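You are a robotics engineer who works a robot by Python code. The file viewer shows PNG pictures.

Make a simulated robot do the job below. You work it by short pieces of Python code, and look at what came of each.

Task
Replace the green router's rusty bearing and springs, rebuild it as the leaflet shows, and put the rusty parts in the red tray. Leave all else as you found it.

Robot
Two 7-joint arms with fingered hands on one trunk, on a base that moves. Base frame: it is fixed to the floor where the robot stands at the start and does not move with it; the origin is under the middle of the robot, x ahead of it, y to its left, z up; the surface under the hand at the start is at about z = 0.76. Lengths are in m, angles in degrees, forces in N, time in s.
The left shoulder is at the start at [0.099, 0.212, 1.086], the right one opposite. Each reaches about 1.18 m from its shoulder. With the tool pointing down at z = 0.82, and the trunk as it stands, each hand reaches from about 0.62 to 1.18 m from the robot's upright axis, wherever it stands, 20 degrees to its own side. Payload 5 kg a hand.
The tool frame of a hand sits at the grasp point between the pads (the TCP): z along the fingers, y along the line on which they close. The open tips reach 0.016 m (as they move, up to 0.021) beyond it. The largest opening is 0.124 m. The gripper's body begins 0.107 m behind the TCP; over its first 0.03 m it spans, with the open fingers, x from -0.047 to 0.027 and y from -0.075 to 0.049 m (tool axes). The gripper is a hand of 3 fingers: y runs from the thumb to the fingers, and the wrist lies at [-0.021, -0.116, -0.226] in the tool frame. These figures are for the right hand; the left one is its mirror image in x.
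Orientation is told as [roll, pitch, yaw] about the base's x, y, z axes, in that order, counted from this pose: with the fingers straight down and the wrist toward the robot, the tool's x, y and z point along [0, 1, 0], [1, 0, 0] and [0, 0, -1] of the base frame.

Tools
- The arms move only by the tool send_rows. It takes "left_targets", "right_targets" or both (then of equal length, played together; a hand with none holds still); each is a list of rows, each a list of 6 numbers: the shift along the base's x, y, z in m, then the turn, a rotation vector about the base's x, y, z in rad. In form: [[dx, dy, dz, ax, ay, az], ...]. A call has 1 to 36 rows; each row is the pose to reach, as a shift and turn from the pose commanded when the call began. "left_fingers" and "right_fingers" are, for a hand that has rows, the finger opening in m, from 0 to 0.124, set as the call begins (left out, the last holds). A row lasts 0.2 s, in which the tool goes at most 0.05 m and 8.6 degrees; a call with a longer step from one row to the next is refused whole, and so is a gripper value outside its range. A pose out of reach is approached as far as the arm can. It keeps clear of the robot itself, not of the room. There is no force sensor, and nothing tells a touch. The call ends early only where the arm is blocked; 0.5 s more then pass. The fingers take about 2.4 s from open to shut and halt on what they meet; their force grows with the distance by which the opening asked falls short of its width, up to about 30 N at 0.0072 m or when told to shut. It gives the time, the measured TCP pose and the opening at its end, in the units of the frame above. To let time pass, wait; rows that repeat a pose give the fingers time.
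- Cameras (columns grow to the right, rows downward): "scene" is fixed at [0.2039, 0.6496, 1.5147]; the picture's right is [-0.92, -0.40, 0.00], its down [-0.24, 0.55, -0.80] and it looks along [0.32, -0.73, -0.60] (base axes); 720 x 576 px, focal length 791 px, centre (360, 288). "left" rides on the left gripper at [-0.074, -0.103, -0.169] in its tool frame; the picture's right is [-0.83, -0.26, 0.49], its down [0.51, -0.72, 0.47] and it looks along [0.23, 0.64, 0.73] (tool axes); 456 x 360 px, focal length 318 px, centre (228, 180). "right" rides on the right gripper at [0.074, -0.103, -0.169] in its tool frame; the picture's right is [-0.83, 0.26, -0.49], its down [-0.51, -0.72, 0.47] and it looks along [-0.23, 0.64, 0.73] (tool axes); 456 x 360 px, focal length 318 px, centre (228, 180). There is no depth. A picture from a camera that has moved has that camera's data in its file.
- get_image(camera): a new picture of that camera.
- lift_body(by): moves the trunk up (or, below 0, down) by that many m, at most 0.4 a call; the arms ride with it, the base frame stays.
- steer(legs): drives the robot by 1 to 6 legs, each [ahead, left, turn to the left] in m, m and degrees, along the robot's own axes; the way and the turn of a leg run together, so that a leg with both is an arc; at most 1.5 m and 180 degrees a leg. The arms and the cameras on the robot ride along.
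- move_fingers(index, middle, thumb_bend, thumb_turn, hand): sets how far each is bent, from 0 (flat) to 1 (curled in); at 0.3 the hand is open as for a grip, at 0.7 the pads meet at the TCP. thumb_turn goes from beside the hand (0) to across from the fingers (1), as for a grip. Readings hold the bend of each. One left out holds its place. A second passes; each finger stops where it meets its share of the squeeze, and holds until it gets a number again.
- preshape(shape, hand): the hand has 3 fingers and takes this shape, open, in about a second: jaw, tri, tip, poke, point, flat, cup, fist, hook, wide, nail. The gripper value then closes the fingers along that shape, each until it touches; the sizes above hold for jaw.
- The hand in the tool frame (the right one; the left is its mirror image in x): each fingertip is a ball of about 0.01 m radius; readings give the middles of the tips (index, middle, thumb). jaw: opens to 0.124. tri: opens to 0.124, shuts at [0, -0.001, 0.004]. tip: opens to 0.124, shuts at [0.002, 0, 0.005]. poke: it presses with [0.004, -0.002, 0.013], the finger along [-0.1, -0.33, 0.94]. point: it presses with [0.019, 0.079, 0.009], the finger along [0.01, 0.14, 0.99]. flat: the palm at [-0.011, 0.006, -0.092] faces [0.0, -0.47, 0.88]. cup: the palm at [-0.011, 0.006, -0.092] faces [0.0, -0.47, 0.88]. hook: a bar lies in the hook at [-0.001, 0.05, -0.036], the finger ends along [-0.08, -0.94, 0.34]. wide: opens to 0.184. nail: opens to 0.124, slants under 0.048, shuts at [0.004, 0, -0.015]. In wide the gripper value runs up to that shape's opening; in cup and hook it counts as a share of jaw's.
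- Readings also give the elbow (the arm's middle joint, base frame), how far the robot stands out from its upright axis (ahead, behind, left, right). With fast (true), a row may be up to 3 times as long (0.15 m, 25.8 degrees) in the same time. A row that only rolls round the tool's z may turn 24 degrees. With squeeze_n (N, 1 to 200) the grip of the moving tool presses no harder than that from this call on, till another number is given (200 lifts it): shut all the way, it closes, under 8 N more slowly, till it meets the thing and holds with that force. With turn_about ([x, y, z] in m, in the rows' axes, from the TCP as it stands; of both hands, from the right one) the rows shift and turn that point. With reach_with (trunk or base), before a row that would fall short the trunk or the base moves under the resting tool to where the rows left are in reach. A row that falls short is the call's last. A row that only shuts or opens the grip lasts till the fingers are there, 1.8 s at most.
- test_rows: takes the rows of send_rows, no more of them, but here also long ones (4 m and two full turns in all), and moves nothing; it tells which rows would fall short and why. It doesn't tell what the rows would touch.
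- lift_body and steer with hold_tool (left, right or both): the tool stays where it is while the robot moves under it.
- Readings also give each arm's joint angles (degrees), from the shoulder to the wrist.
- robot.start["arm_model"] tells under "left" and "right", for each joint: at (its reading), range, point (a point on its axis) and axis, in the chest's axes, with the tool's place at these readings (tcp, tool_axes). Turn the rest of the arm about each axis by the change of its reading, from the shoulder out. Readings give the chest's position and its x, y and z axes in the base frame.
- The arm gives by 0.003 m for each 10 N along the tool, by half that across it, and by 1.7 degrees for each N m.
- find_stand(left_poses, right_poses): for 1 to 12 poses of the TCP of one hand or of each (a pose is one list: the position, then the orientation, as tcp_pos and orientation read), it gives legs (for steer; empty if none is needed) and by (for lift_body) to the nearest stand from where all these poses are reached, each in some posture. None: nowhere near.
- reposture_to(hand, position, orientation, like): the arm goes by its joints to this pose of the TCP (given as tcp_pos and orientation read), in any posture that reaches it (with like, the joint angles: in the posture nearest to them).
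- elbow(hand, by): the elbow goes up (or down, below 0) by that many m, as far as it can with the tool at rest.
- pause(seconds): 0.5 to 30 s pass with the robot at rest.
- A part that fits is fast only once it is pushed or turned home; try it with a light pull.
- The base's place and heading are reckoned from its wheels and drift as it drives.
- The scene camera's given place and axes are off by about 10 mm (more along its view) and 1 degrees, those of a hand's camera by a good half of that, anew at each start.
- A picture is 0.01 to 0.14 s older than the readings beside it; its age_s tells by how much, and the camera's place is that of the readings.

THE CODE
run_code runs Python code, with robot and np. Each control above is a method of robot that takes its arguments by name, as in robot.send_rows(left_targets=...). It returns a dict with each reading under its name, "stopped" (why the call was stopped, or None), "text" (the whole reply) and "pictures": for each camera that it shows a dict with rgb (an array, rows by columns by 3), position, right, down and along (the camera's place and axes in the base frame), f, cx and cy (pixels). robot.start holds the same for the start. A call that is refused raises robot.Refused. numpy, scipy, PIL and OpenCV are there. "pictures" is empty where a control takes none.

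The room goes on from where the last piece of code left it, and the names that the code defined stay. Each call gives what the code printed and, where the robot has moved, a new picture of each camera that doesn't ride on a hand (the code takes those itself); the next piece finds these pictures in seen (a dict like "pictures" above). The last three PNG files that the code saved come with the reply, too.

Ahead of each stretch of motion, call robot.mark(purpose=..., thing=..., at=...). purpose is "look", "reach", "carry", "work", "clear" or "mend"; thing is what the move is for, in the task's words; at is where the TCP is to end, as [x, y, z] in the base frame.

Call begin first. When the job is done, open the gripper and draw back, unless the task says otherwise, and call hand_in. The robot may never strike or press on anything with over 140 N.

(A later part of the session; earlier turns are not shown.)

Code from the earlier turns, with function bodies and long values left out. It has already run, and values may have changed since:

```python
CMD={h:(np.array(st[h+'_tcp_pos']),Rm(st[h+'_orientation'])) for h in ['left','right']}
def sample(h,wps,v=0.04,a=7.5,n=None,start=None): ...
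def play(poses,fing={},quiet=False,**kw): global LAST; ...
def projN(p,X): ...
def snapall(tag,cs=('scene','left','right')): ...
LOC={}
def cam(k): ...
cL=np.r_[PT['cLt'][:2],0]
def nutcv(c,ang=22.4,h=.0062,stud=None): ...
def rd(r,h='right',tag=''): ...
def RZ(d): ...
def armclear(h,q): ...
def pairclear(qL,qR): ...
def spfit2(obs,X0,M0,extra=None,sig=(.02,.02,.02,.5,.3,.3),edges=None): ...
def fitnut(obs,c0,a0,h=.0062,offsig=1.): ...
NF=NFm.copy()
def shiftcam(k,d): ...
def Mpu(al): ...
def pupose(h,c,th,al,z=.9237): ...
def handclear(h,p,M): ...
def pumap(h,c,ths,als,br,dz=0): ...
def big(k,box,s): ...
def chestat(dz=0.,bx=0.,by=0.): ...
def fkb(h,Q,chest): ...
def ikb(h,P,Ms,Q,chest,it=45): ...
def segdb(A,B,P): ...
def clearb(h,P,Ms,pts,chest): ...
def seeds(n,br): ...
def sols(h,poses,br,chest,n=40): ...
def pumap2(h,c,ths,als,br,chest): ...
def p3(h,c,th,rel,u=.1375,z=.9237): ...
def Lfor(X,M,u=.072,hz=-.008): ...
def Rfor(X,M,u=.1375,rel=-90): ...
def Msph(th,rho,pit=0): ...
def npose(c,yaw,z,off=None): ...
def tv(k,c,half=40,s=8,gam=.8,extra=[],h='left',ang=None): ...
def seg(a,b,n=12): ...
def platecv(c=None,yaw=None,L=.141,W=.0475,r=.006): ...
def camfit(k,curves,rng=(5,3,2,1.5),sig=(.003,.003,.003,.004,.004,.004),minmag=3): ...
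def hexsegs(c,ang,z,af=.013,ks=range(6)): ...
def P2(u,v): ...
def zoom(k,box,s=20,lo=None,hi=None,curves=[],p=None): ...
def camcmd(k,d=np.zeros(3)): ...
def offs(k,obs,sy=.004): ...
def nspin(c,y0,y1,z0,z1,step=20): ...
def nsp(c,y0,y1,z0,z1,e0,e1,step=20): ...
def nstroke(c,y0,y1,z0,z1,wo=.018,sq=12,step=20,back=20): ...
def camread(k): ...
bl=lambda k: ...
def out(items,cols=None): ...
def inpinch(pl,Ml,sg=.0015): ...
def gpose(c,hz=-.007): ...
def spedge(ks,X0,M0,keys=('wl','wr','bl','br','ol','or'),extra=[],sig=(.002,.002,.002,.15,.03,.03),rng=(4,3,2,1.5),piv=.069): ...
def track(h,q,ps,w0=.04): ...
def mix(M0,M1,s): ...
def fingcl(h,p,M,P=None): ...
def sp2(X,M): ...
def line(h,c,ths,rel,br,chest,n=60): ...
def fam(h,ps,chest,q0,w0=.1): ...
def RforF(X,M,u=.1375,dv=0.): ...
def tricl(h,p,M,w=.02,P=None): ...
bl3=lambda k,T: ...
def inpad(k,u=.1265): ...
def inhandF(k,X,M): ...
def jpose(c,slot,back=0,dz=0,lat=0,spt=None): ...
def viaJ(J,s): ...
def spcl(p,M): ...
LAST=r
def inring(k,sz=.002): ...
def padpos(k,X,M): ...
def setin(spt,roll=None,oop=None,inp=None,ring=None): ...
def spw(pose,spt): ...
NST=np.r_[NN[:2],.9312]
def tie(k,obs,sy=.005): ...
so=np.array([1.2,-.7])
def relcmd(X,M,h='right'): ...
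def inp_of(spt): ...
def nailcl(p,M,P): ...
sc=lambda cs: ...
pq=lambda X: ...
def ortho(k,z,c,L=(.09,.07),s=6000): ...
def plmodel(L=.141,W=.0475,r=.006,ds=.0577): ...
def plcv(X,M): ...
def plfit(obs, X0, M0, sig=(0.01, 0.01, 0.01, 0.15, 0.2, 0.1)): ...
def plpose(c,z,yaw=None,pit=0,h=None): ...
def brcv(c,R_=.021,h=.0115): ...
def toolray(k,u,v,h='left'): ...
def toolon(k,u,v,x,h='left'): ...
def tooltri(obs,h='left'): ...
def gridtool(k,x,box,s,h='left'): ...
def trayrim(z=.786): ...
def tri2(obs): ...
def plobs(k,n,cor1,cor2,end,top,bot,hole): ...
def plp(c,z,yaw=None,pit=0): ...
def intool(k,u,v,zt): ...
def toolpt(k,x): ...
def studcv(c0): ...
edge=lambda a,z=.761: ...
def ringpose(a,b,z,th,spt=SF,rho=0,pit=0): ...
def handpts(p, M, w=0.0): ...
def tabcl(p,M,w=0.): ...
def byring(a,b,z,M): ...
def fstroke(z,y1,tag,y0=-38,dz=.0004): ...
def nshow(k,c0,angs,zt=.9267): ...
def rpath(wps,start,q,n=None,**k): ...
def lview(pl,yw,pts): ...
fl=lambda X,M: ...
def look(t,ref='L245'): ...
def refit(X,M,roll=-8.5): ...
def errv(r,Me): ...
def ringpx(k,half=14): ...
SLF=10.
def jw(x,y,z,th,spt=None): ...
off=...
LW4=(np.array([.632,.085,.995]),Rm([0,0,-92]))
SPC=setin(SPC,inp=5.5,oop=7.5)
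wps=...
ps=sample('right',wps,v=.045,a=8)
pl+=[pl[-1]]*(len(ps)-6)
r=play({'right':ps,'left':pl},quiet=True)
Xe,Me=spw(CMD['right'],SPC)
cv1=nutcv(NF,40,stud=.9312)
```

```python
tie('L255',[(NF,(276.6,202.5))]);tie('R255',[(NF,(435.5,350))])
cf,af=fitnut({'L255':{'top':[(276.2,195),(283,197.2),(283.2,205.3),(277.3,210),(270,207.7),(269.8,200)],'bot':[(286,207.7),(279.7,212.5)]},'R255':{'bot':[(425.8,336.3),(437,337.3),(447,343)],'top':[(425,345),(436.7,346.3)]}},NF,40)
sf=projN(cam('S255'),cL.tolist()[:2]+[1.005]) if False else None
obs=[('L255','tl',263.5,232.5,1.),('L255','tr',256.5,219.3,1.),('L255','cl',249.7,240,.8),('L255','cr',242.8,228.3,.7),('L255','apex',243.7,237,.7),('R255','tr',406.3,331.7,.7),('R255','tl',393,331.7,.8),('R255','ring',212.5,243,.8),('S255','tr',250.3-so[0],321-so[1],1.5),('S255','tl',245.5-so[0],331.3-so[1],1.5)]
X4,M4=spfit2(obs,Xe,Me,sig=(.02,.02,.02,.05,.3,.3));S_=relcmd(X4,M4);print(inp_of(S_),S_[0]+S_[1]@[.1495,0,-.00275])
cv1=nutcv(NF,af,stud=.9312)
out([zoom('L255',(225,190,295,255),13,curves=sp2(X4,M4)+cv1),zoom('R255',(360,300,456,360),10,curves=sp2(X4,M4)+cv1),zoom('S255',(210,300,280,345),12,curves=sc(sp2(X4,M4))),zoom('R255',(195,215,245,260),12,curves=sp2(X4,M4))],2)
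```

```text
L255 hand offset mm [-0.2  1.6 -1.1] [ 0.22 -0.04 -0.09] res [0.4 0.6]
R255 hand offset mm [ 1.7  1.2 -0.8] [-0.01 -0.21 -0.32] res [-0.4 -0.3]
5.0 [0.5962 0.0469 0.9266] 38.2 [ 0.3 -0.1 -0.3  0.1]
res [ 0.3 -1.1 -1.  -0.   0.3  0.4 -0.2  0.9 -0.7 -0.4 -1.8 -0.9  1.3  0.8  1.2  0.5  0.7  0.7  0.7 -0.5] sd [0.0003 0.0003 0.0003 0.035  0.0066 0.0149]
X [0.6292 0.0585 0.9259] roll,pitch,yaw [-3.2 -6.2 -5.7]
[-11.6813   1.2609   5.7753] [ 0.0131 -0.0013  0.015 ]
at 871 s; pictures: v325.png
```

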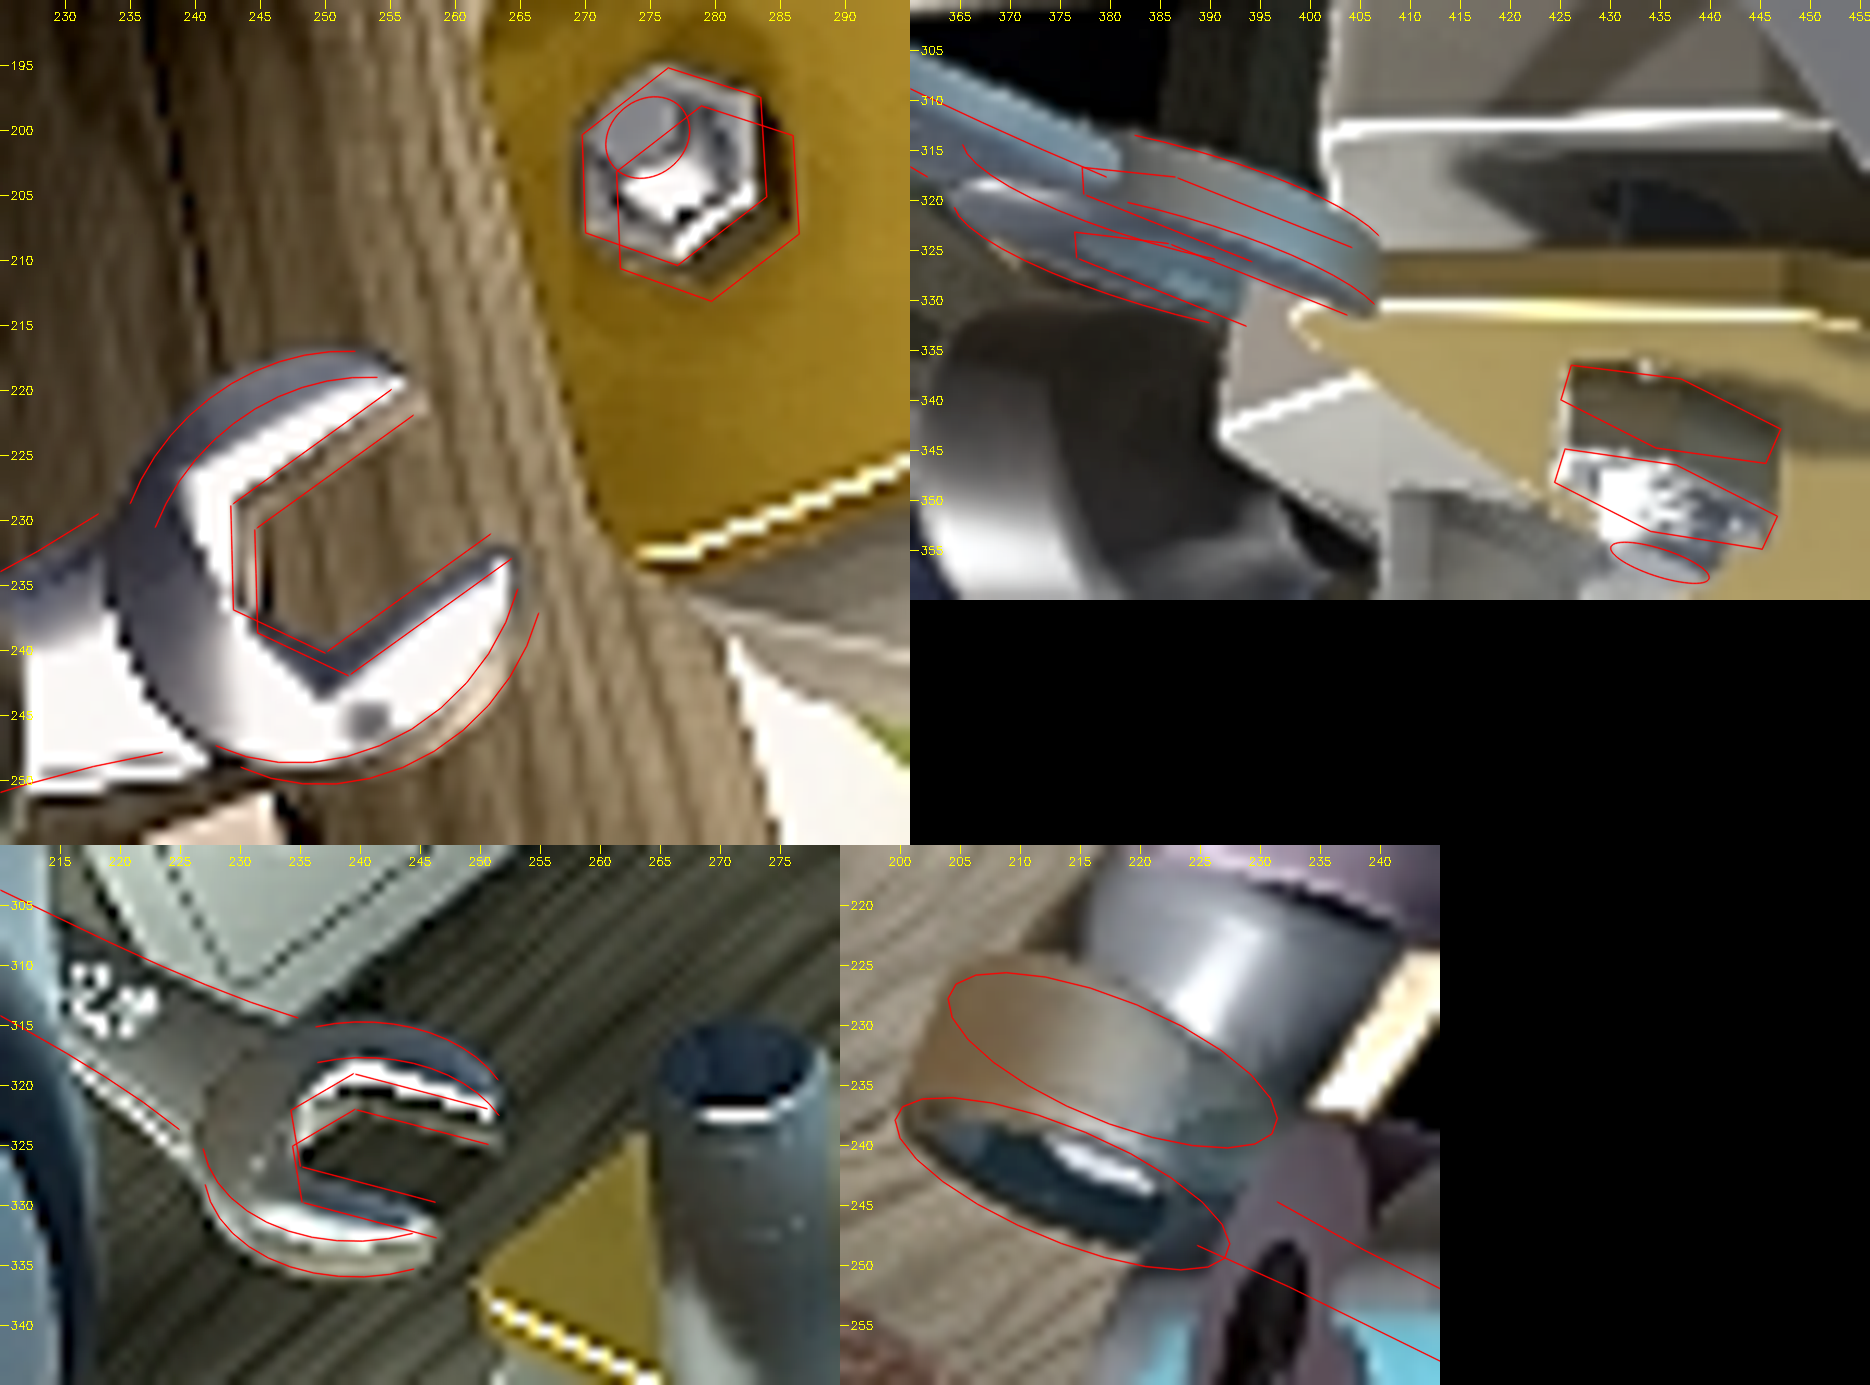

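```python
SLF=8.5;SPC=refit(X4,M4,roll=-10.5)
ps=sample('right',[jpose(NF,SLF,.029,.006,spt=SPC)+(.006,),jpose(NF,SLF,.0185,.002,spt=SPC)+(.005,)],a=3)
robot.mark(purpose='reach',thing='far plate nut with the spanner',at=[float(v) for v in jpose(NF,SLF,0,0,spt=SPC)[0]])
r=play({'right':ps},quiet=True);rd(r);print(r['right_fingertips'],r['right_joint angles'])
Xe,Me=look(256,'L255')
out([zoom('L256',(235,185,295,240),16,curves=sp2(Xe,Me)),zoom('R256',(360,300,456,360),10,curves=sp2(Xe,Me)),zoom('S256',(220,305,280,345),14,curves=sc(sp2(Xe,Me))),zoom('R256',(195,215,245,260),12)],2)
```

```text
t 872.6 w 0.0001 [0.7469, 0.0227, 0.9253] [178.5, 79.3, 76.2] err [0.2 1.  3.7] [0.0119, 0.0061, 0.0042] [-0.0006, -0.0107, 0.003] None 
[[0.0119, 0.0061, 0.0042], [-0.0116, 0.0082, 0.004], [-0.0006, -0.0107, 0.003]] [128.7, 35.1, -122.9, 84.0, 5.4, 29.2, -101.4]
at 873 s; pictures: scene, v326.png
```

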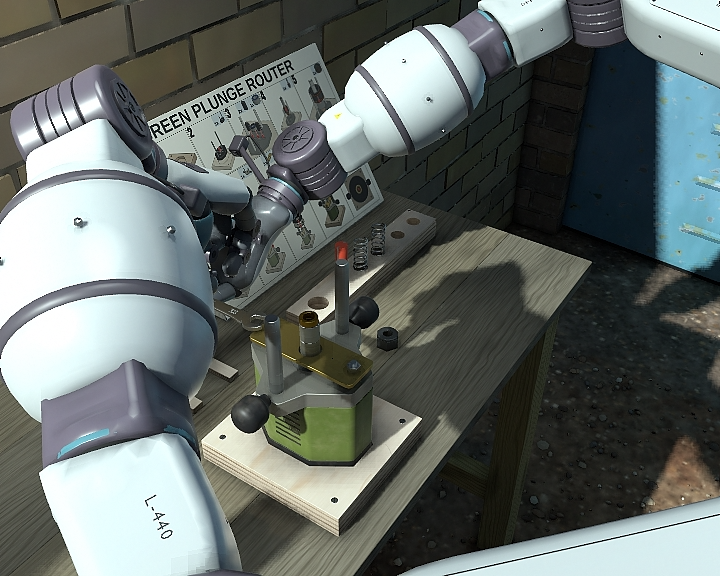

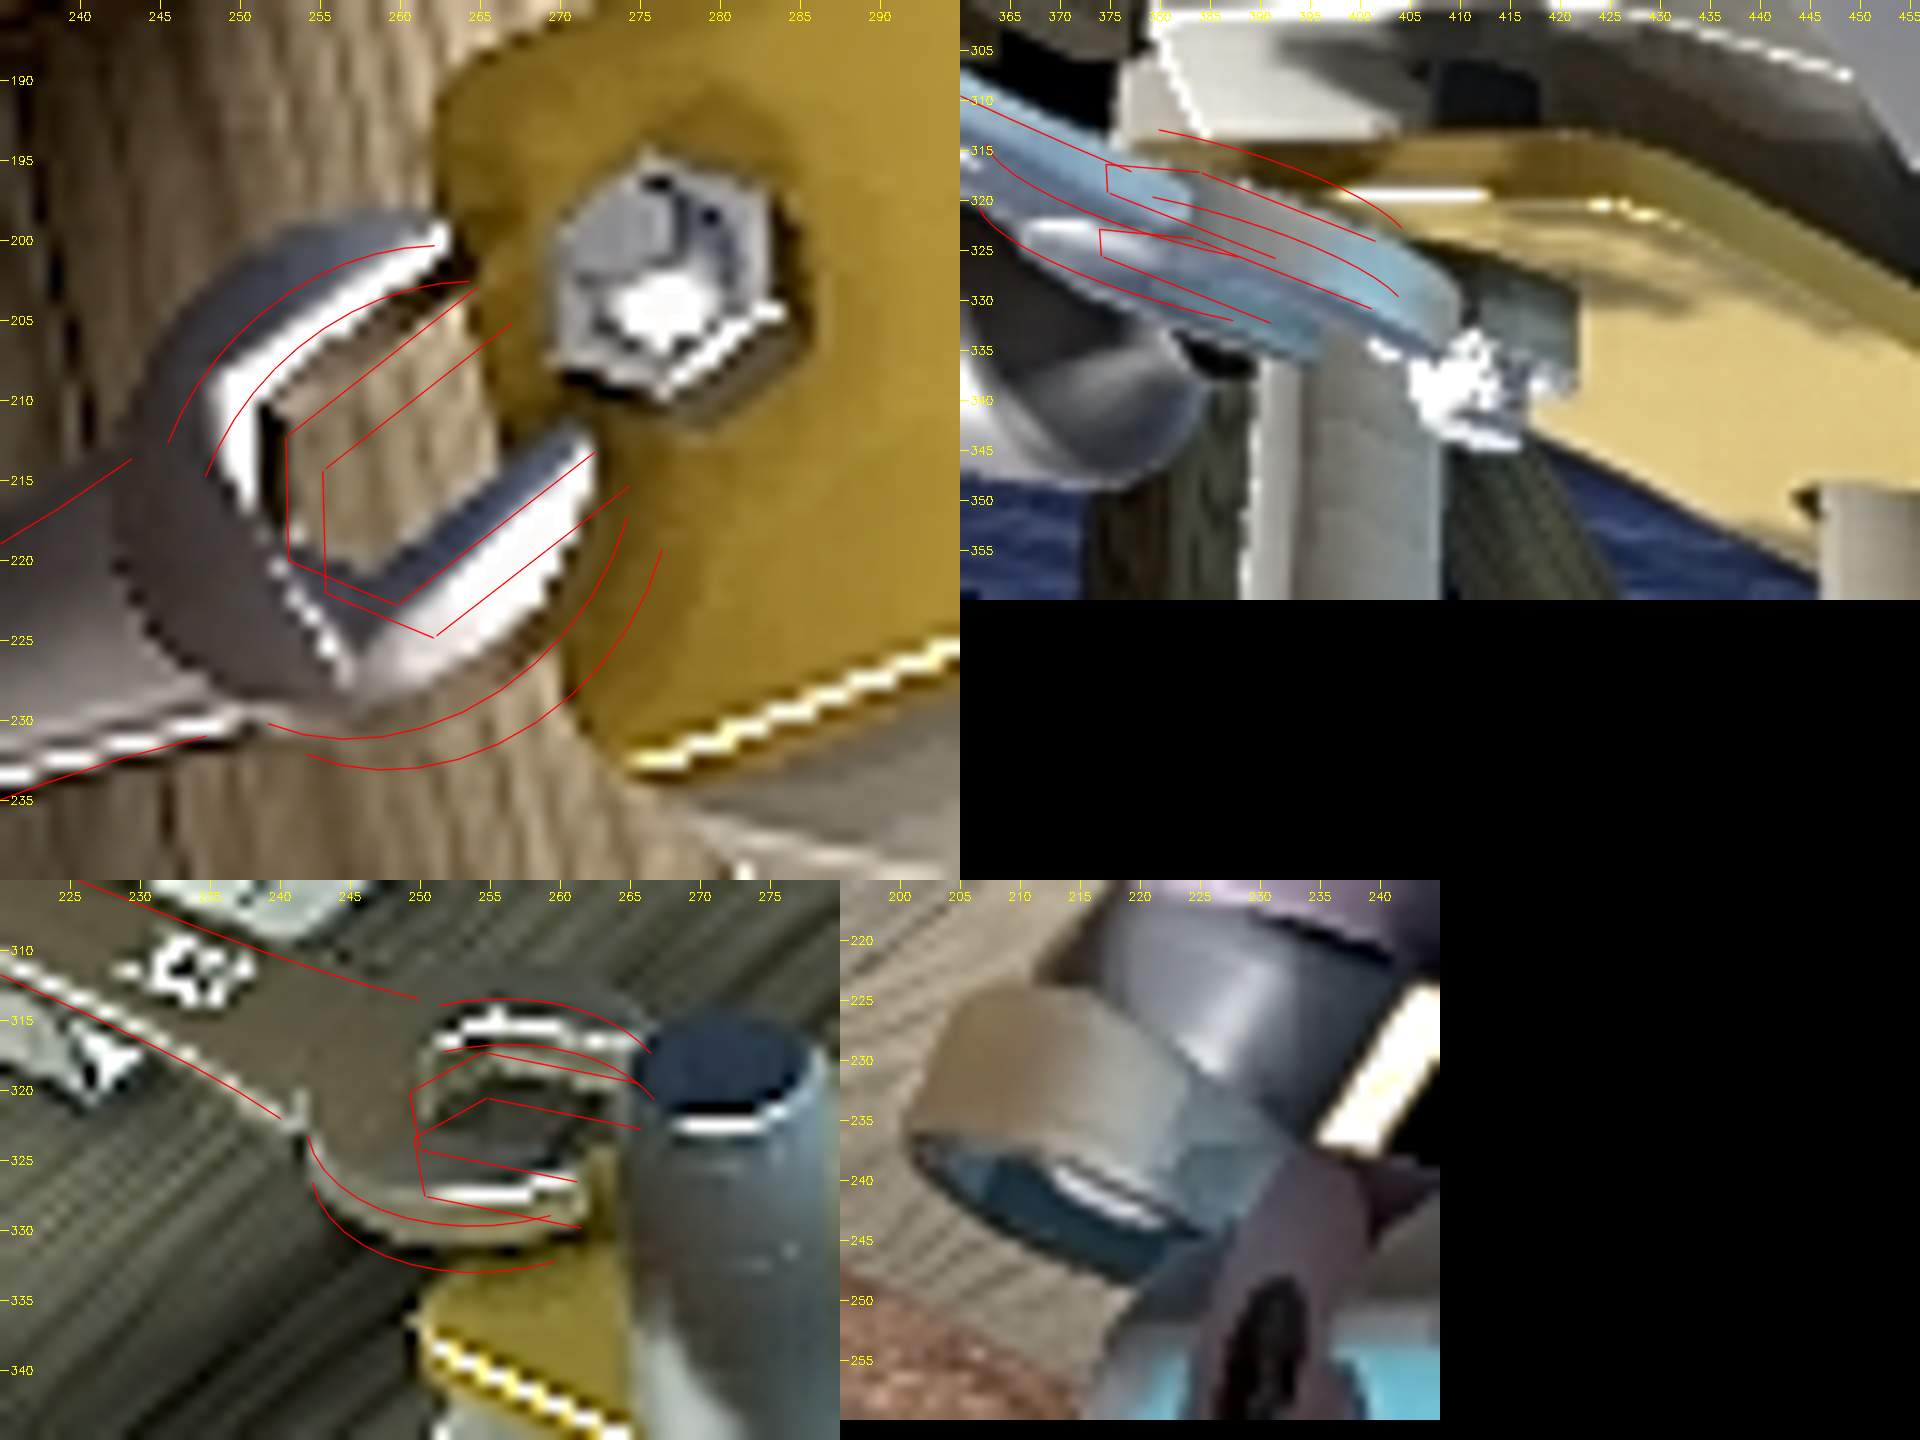

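```python
tie('L256',[(NF,(276.1,201.9))]);tie('R256',[(NF,(410.8,337.7))])
obs=[('L256','tl',271.3,211.5,1.),('L256','tr',263,200,1.),('L256','cl',258,221.3,.8),('L256','cr',251,210,.7),('L256','apex',251.3,218.3,.7),('R256','tr',409.3,336.5,1.5),('R256','tl',396,336.3,.8),('R256','ring',213,242.3,.8),('S256','tl',261.5-so[0],325.7-so[1],1.5)]
X4,M4=spfit2(obs,Xe,Me,sig=(.02,.02,.02,.03,.3,.3));S_=relcmd(X4,M4);print(inp_of(S_),S_[0]+S_[1]@[.1495,0,-.00275])
SPC=refit(X4,M4,roll=-10.5)
ps=sample('right',[jpose(NF,SLF,.0165,.001,spt=SPC)+(.004,),jpose(NF,SLF,.015,-.001,spt=SPC)+(.003,)],a=3)
r=play({'right':ps},quiet=True);rd(r);print(r['right_fingertips'])
Xe,Me=look(257,'L256')
out([zoom('L257',(235,185,295,240),16,curves=sp2(Xe,Me)),zoom('R257',(360,300,456,360),10,curves=sp2(Xe,Me)),zoom('S257',(220,305,280,345),14,curves=sc(sp2(Xe,Me))),zoom('L257',(245,185,295,230),12)],2)
```

```text
L256 hand offset mm [-0.5  1.7 -1.2] [ 0.23 -0.01 -0.12] res [0.5 0.5]
R256 hand offset mm [ 1.7  1.  -1.3] [-0.05 -0.26 -0.27] res [-0.4 -0.4]
res [-0.  -0.3  0.2  0.1 -0.1 -0.6 -0.1  0.5  0.3 -0.7 -1.4 -0.9 -0.2  0.2  0.1  0.   0.3 -0. ] sd [0.0003 0.0004 0.0004 0.0272 0.007  0.0153]
X [0.6146 0.0484 0.9292] roll,pitch,yaw [-0.8  1.  -6.2]
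[-11.2991   2.3529   5.9132] [0.0137 0.0005 0.014 ]
 t 873.6 w 0.0001 [0.7442, 0.023, 0.9229] [174.4, 79.4, 71.6] err [1.4 0.9 2.6] [0.0119, 0.0061, 0.0042] [-0.0006, -0.0107, 0.003] None 
[[0.0119, 0.0061, 0.0042], [-0.0116, 0.0082, 0.004], [-0.0006, -0.0107, 0.003]]
at 874 s; pictures: scene, v327.png
```

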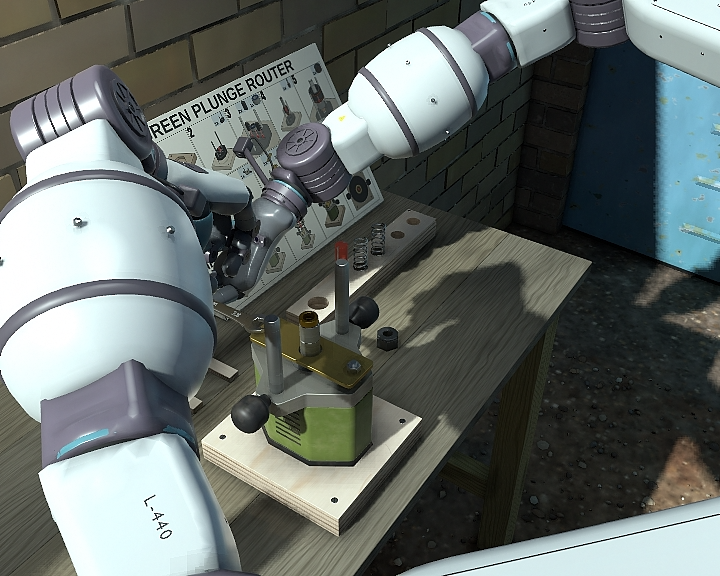

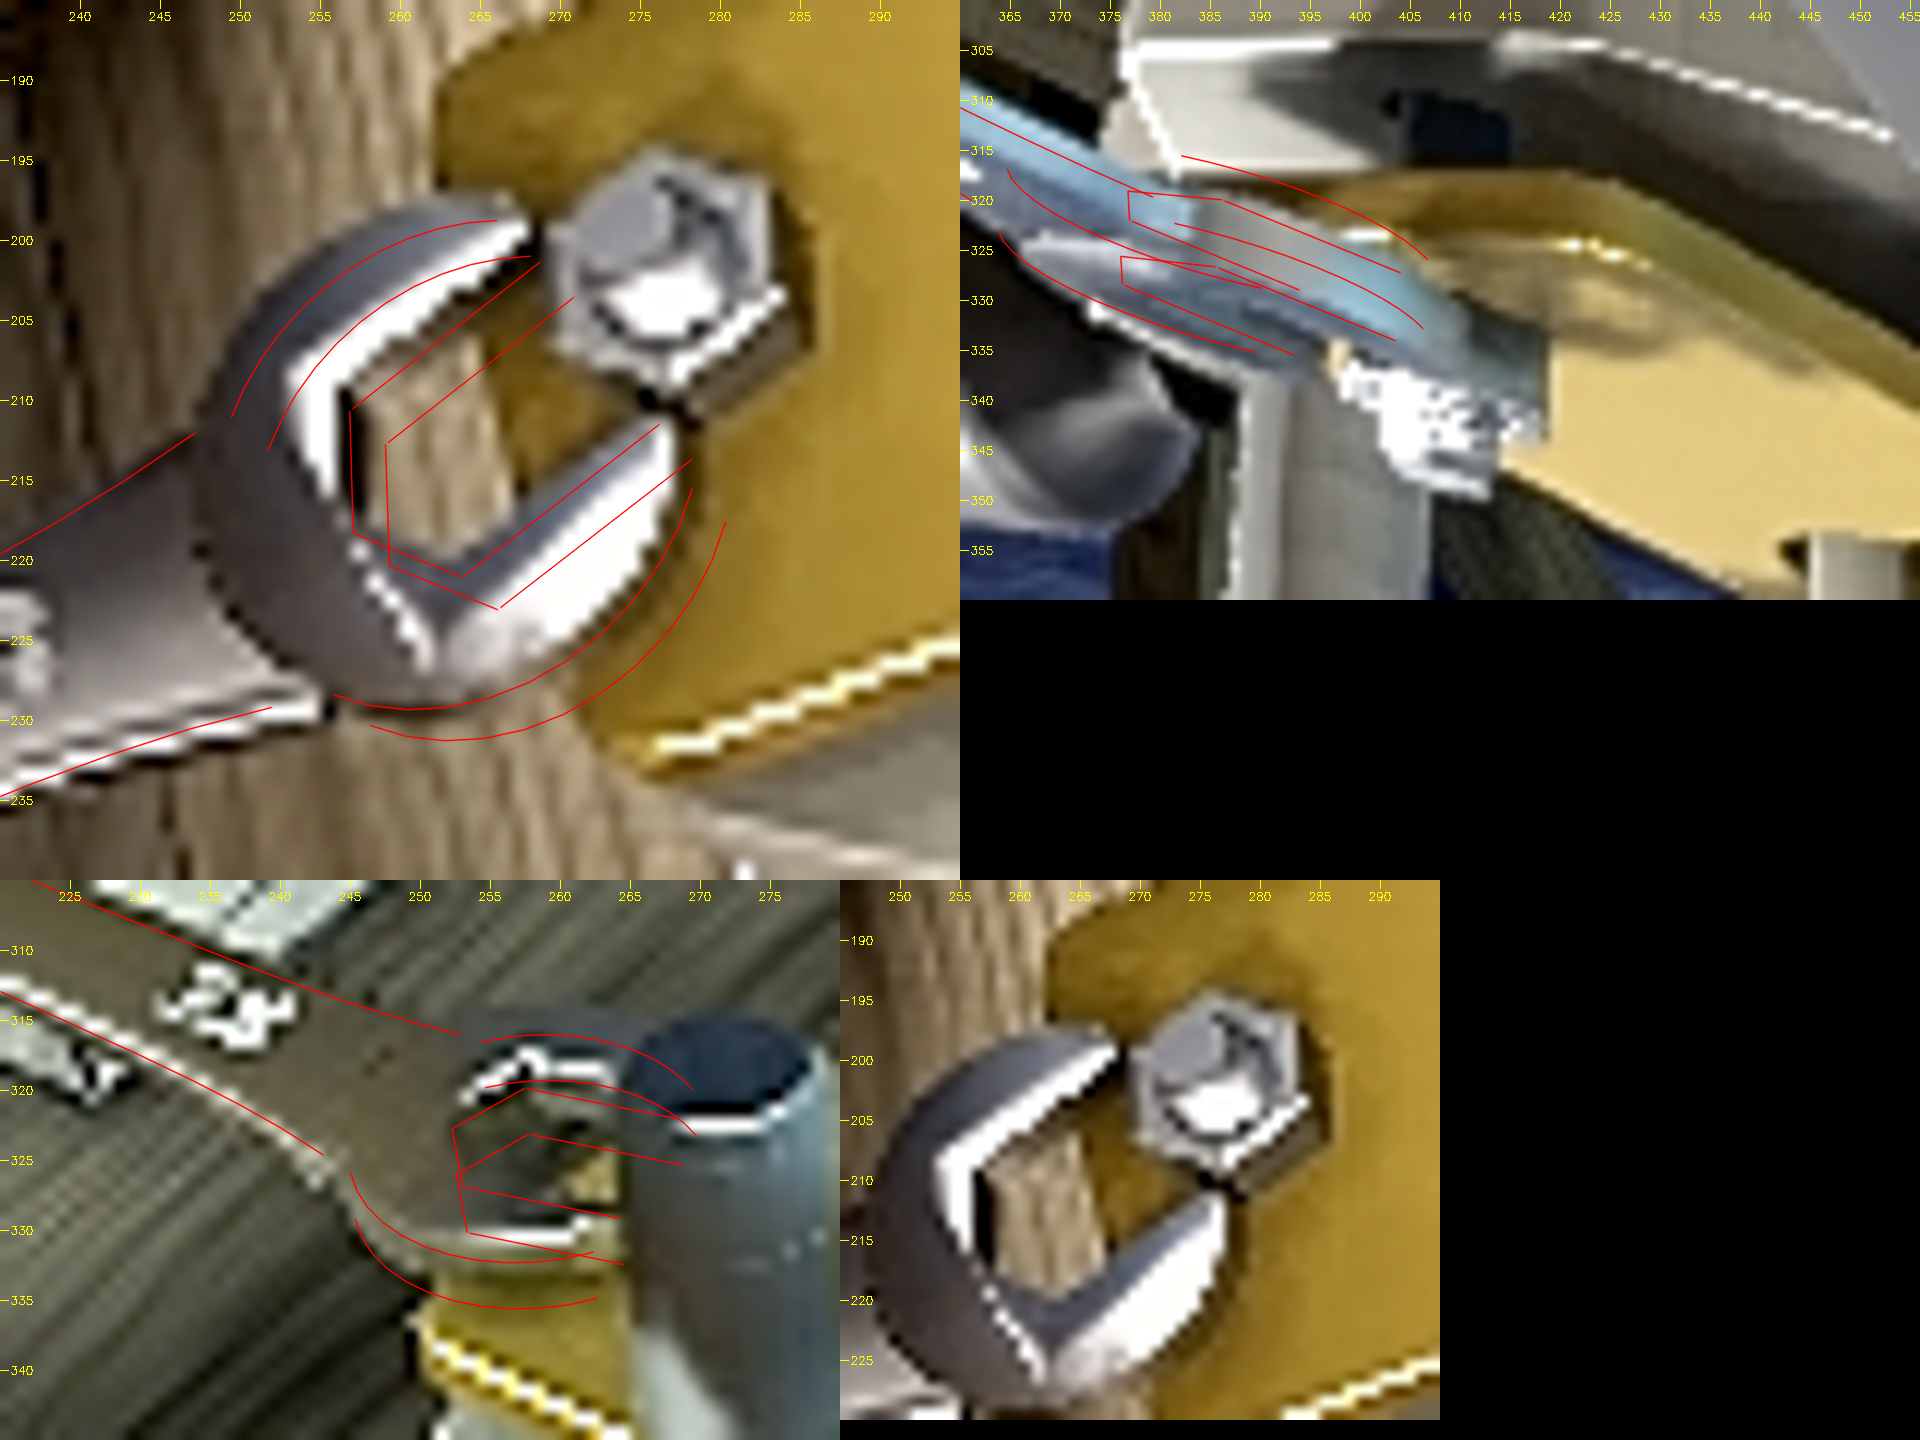

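```python
ps=[jpose(NF,SLF,b,-.001,.0002,spt=SPC) for b in(.013,.009,.004,0.)]
r=play({'right':ps},quiet=True);rd(r);print(r['right_fingertips'])
Xe,Me=look(258,'L256');errv(r,Me)
out([zoom('L258',(250,180,300,228),18),zoom('R258',(360,300,456,360),10,curves=sp2(Xe,Me))],2)
```

```text
t 874.7 w 0.0001 [0.7312, 0.0208, 0.9235] [174.4, 79.3, 71.6] err [3.3 0.7 3.2] [0.0119, 0.0061, 0.0042] [-0.0006, -0.0107, 0.003] None 
[[0.0119, 0.0061, 0.0042], [-0.0116, 0.0082, 0.004], [-0.0006, -0.0107, 0.003]]
err in spanner frame mm [3.2 1.1 3.2] rot [ 0.    0.19 -0.15]
at 875 s; pictures: scene, v328.png
```

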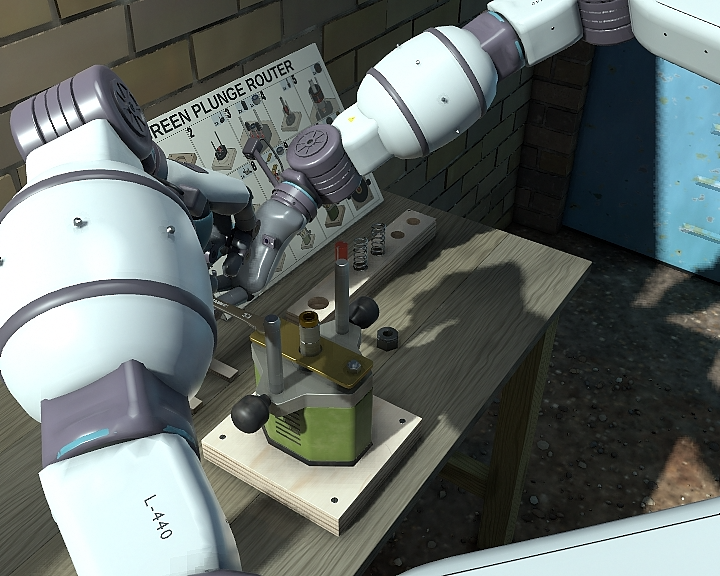

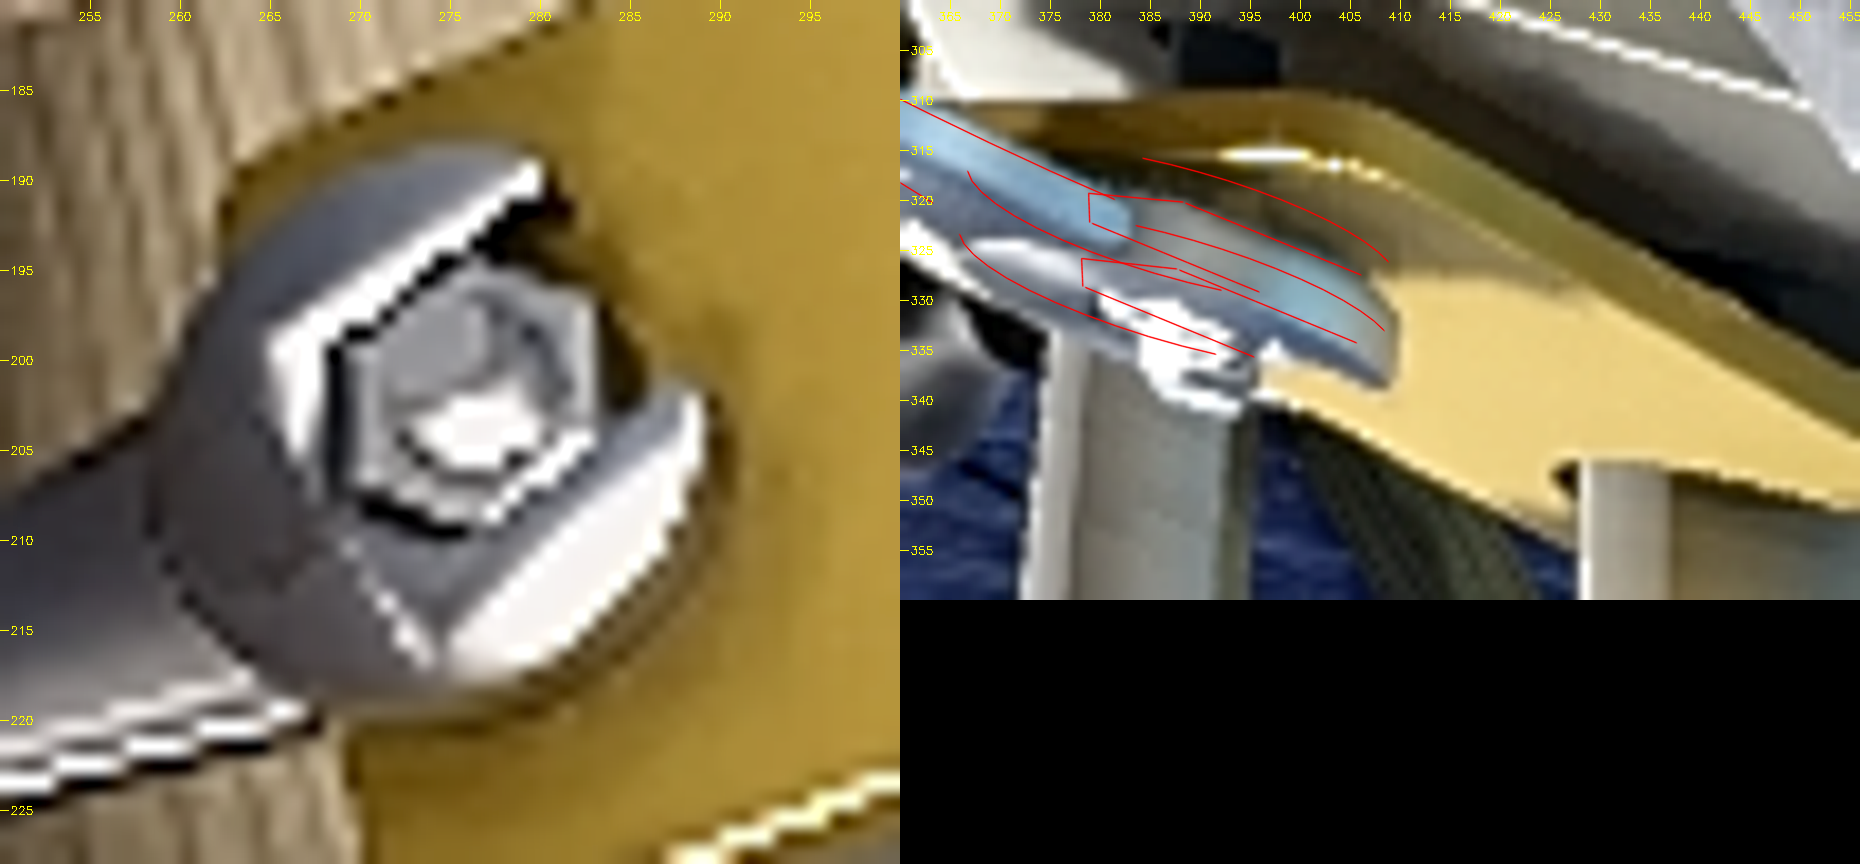

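```python
robot.mark(purpose='work',thing='far plate nut (tighten with the spanner)',at=[float(v) for v in jpose(NF,SLF-34,0,0,spt=SPC)[0]])
ps=[jpose(NF,SLF-a,0,-.002,0,spt=SPC) for a in(1.5,5,9,13,17,21,24.5,27.3,29)]
qR=np.array(LAST['right_joint angles']);qL=np.array(LAST['left_joint angles']);print([(round(pairclear(qL,q),3),round(armclear('right',q),3)) for q,e in track('right',qR,ps)][::2],[round(tricl('right',*a,0),3) for a in ps][::2])
r=play({'right':ps},quiet=True);rd(r);print(r['right_fingertips'],r['right_joint angles'])
Xe,Me=look(259,'L256');errv(r,Me)
out([zoom('L259',(250,180,300,228),18),zoom('L259',(260,187,295,217),24,curves=nutcv(NF,12)[:1]),zoom('R259',(360,300,456,360),10,curves=sp2(Xe,Me)),zoom('R259',(195,215,245,260),12)],2)
```

```text
[(np.float64(0.167), np.float64(0.066)), (np.float64(0.171), np.float64(0.063)), (np.float64(0.175), np.float64(0.062)), (np.float64(0.179), np.float64(0.066)), (np.float64(0.181), np.float64(0.057))] [np.float64(0.082), np.float64(0.089), np.float64(0.091), np.float64(0.087), np.float64(0.085)]
 t 877.0 w 0.0001 [0.7019, -0.0389, 0.9221] [172.3, 79.4, 40.9] err [3.8 1.8 2.8] [0.0128, 0.0072, 0.0051] [0.0026, -0.01, 0.0038] None 
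[[0.0128, 0.0072, 0.0051], [-0.0116, 0.0082, 0.004], [0.0026, -0.01, 0.0038]] [125.5, 48.3, -116.9, 110.1, 8.7, -13.6, -100.4]
err in spanner frame mm [2.1 3.7 2.8] rot [-0.26 -0.02  0.21]
at 877 s; pictures: scene, v329.png
```

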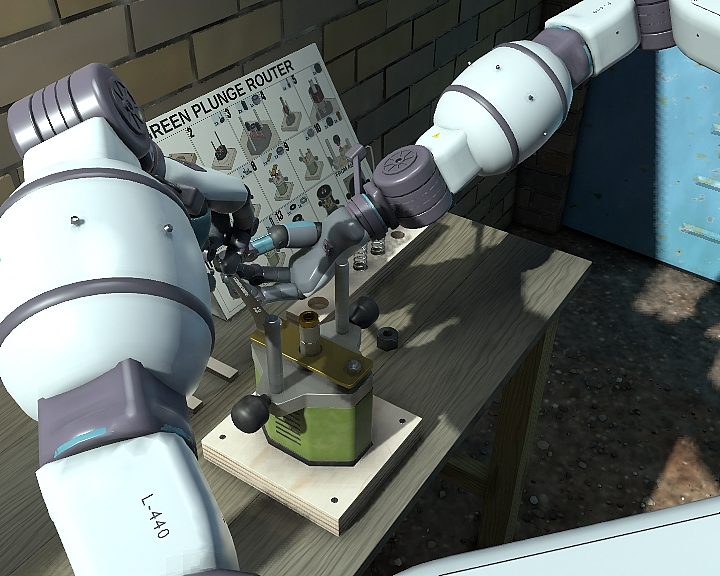

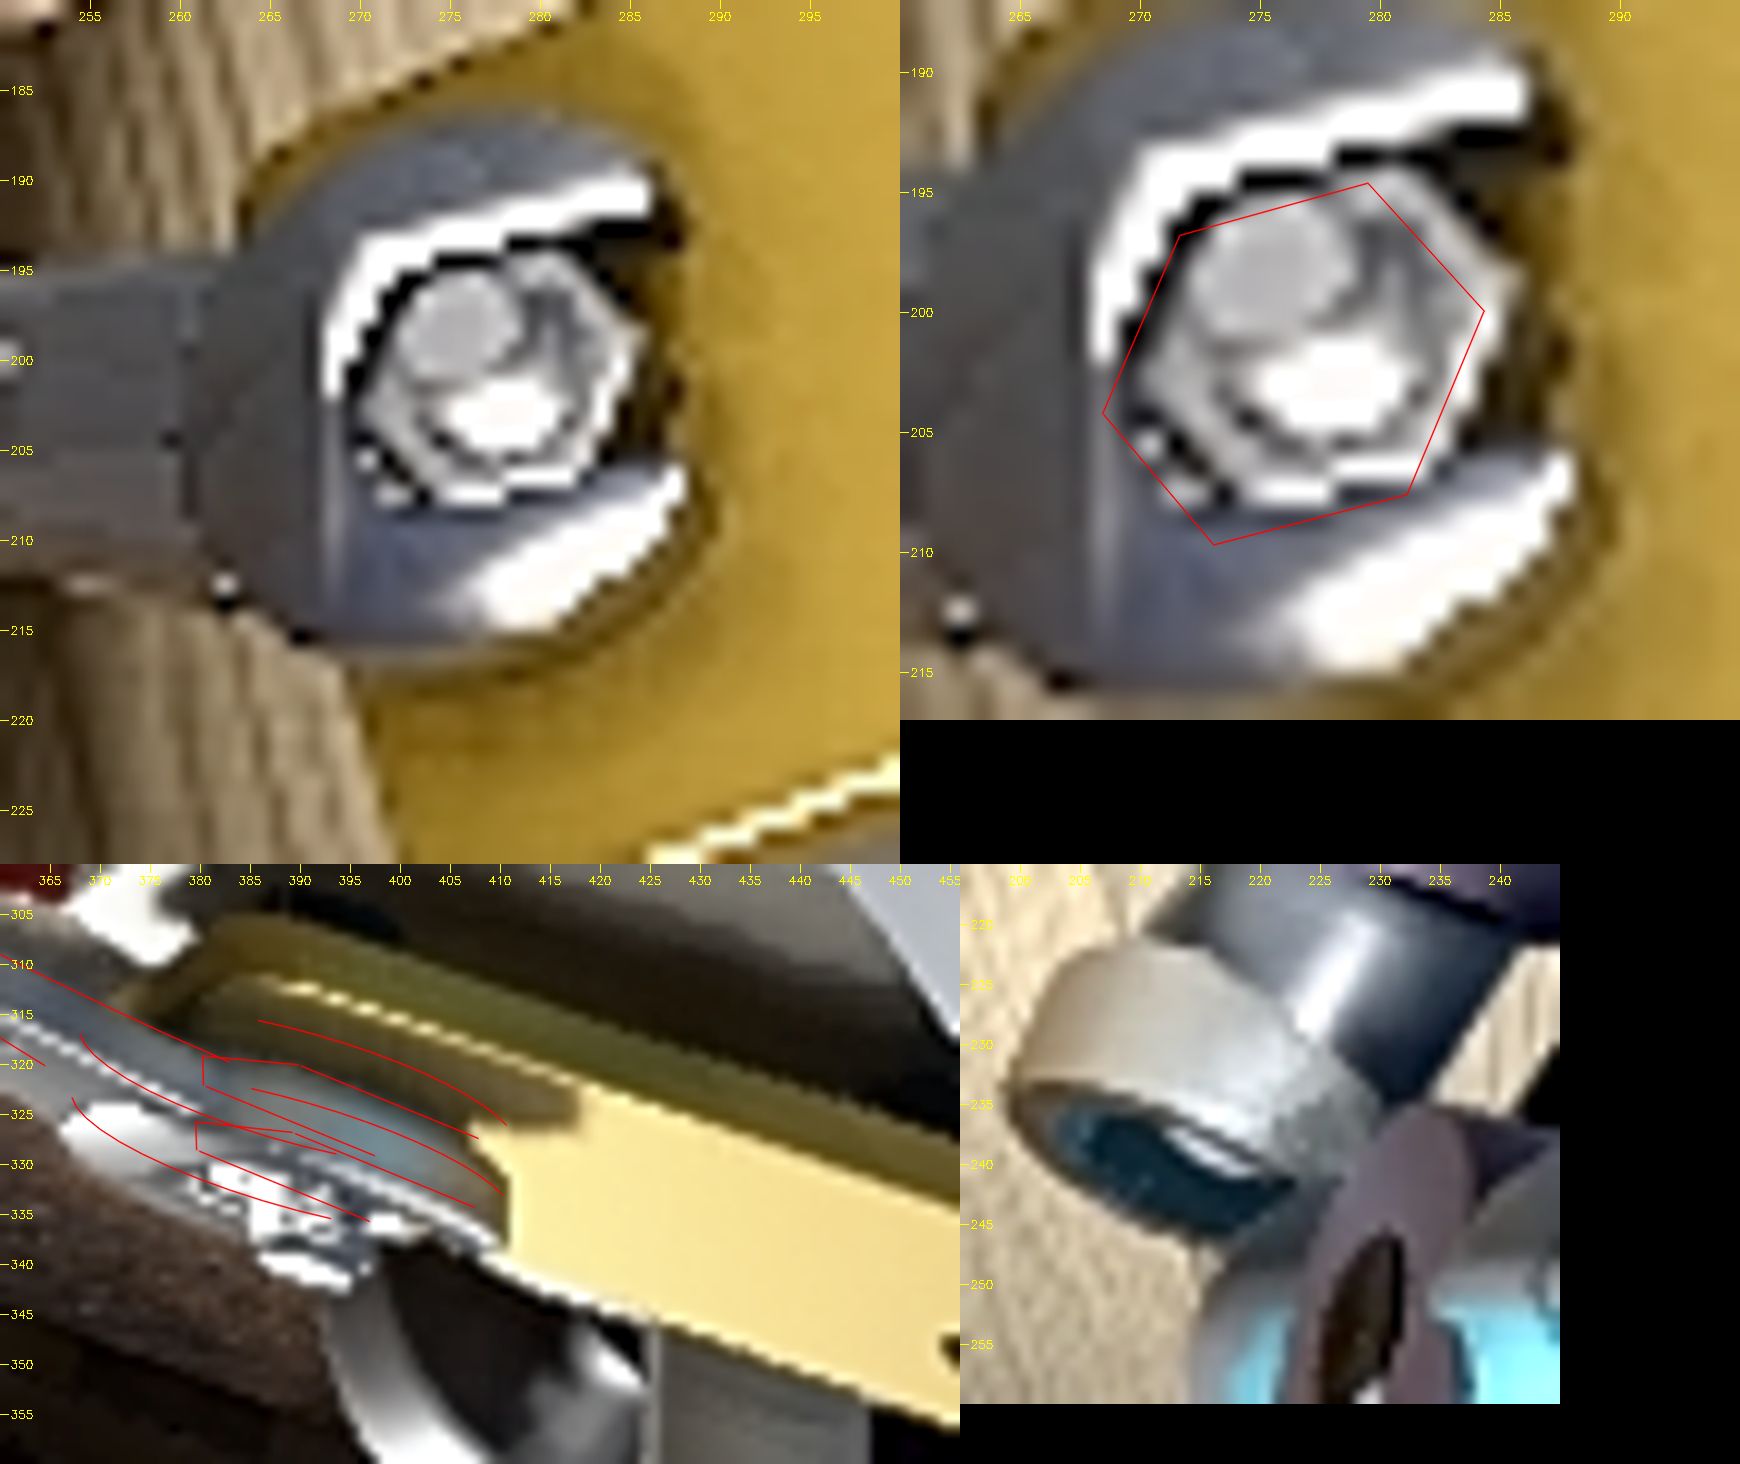

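```python
ps=[jpose(NF,SLF-a,0.0003,-.002,0,spt=SPC) for a in(30.5,31.7,32.5)]
r=play({'right':ps},quiet=True);rd(r);print(r['right_fingertips'],r['right_joint angles'])
Xe,Me=look(260,'L256');errv(r,Me)
out([zoom(k,(260,185,295,217),22) for k in('L259','L260')]+[zoom(k,(225,305,395,440),4) for k in('S259','S260')]+[zoom(k,(195,215,245,260),10) for k in('R259','R260')],2)
```

```text
t 878.0 w 0.0001 [0.6989, -0.0415, 0.9229] [171.7, 79.2, 36.8] err [6.1 5.4 3.6] [0.0141, 0.0099, 0.0062] [0.0013, -0.0097, 0.0034] None 
[[0.0141, 0.0099, 0.0062], [-0.0115, 0.0104, 0.005], [0.0013, -0.0097, 0.0034]] [123.9, 48.9, -115.1, 112.3, 7.9, -19.0, -99.3]
err in spanner frame mm [1.3 8.1 3.6] rot [-0.23 -0.23  0.2 ]
at 878 s; pictures: scene, v330.png
```

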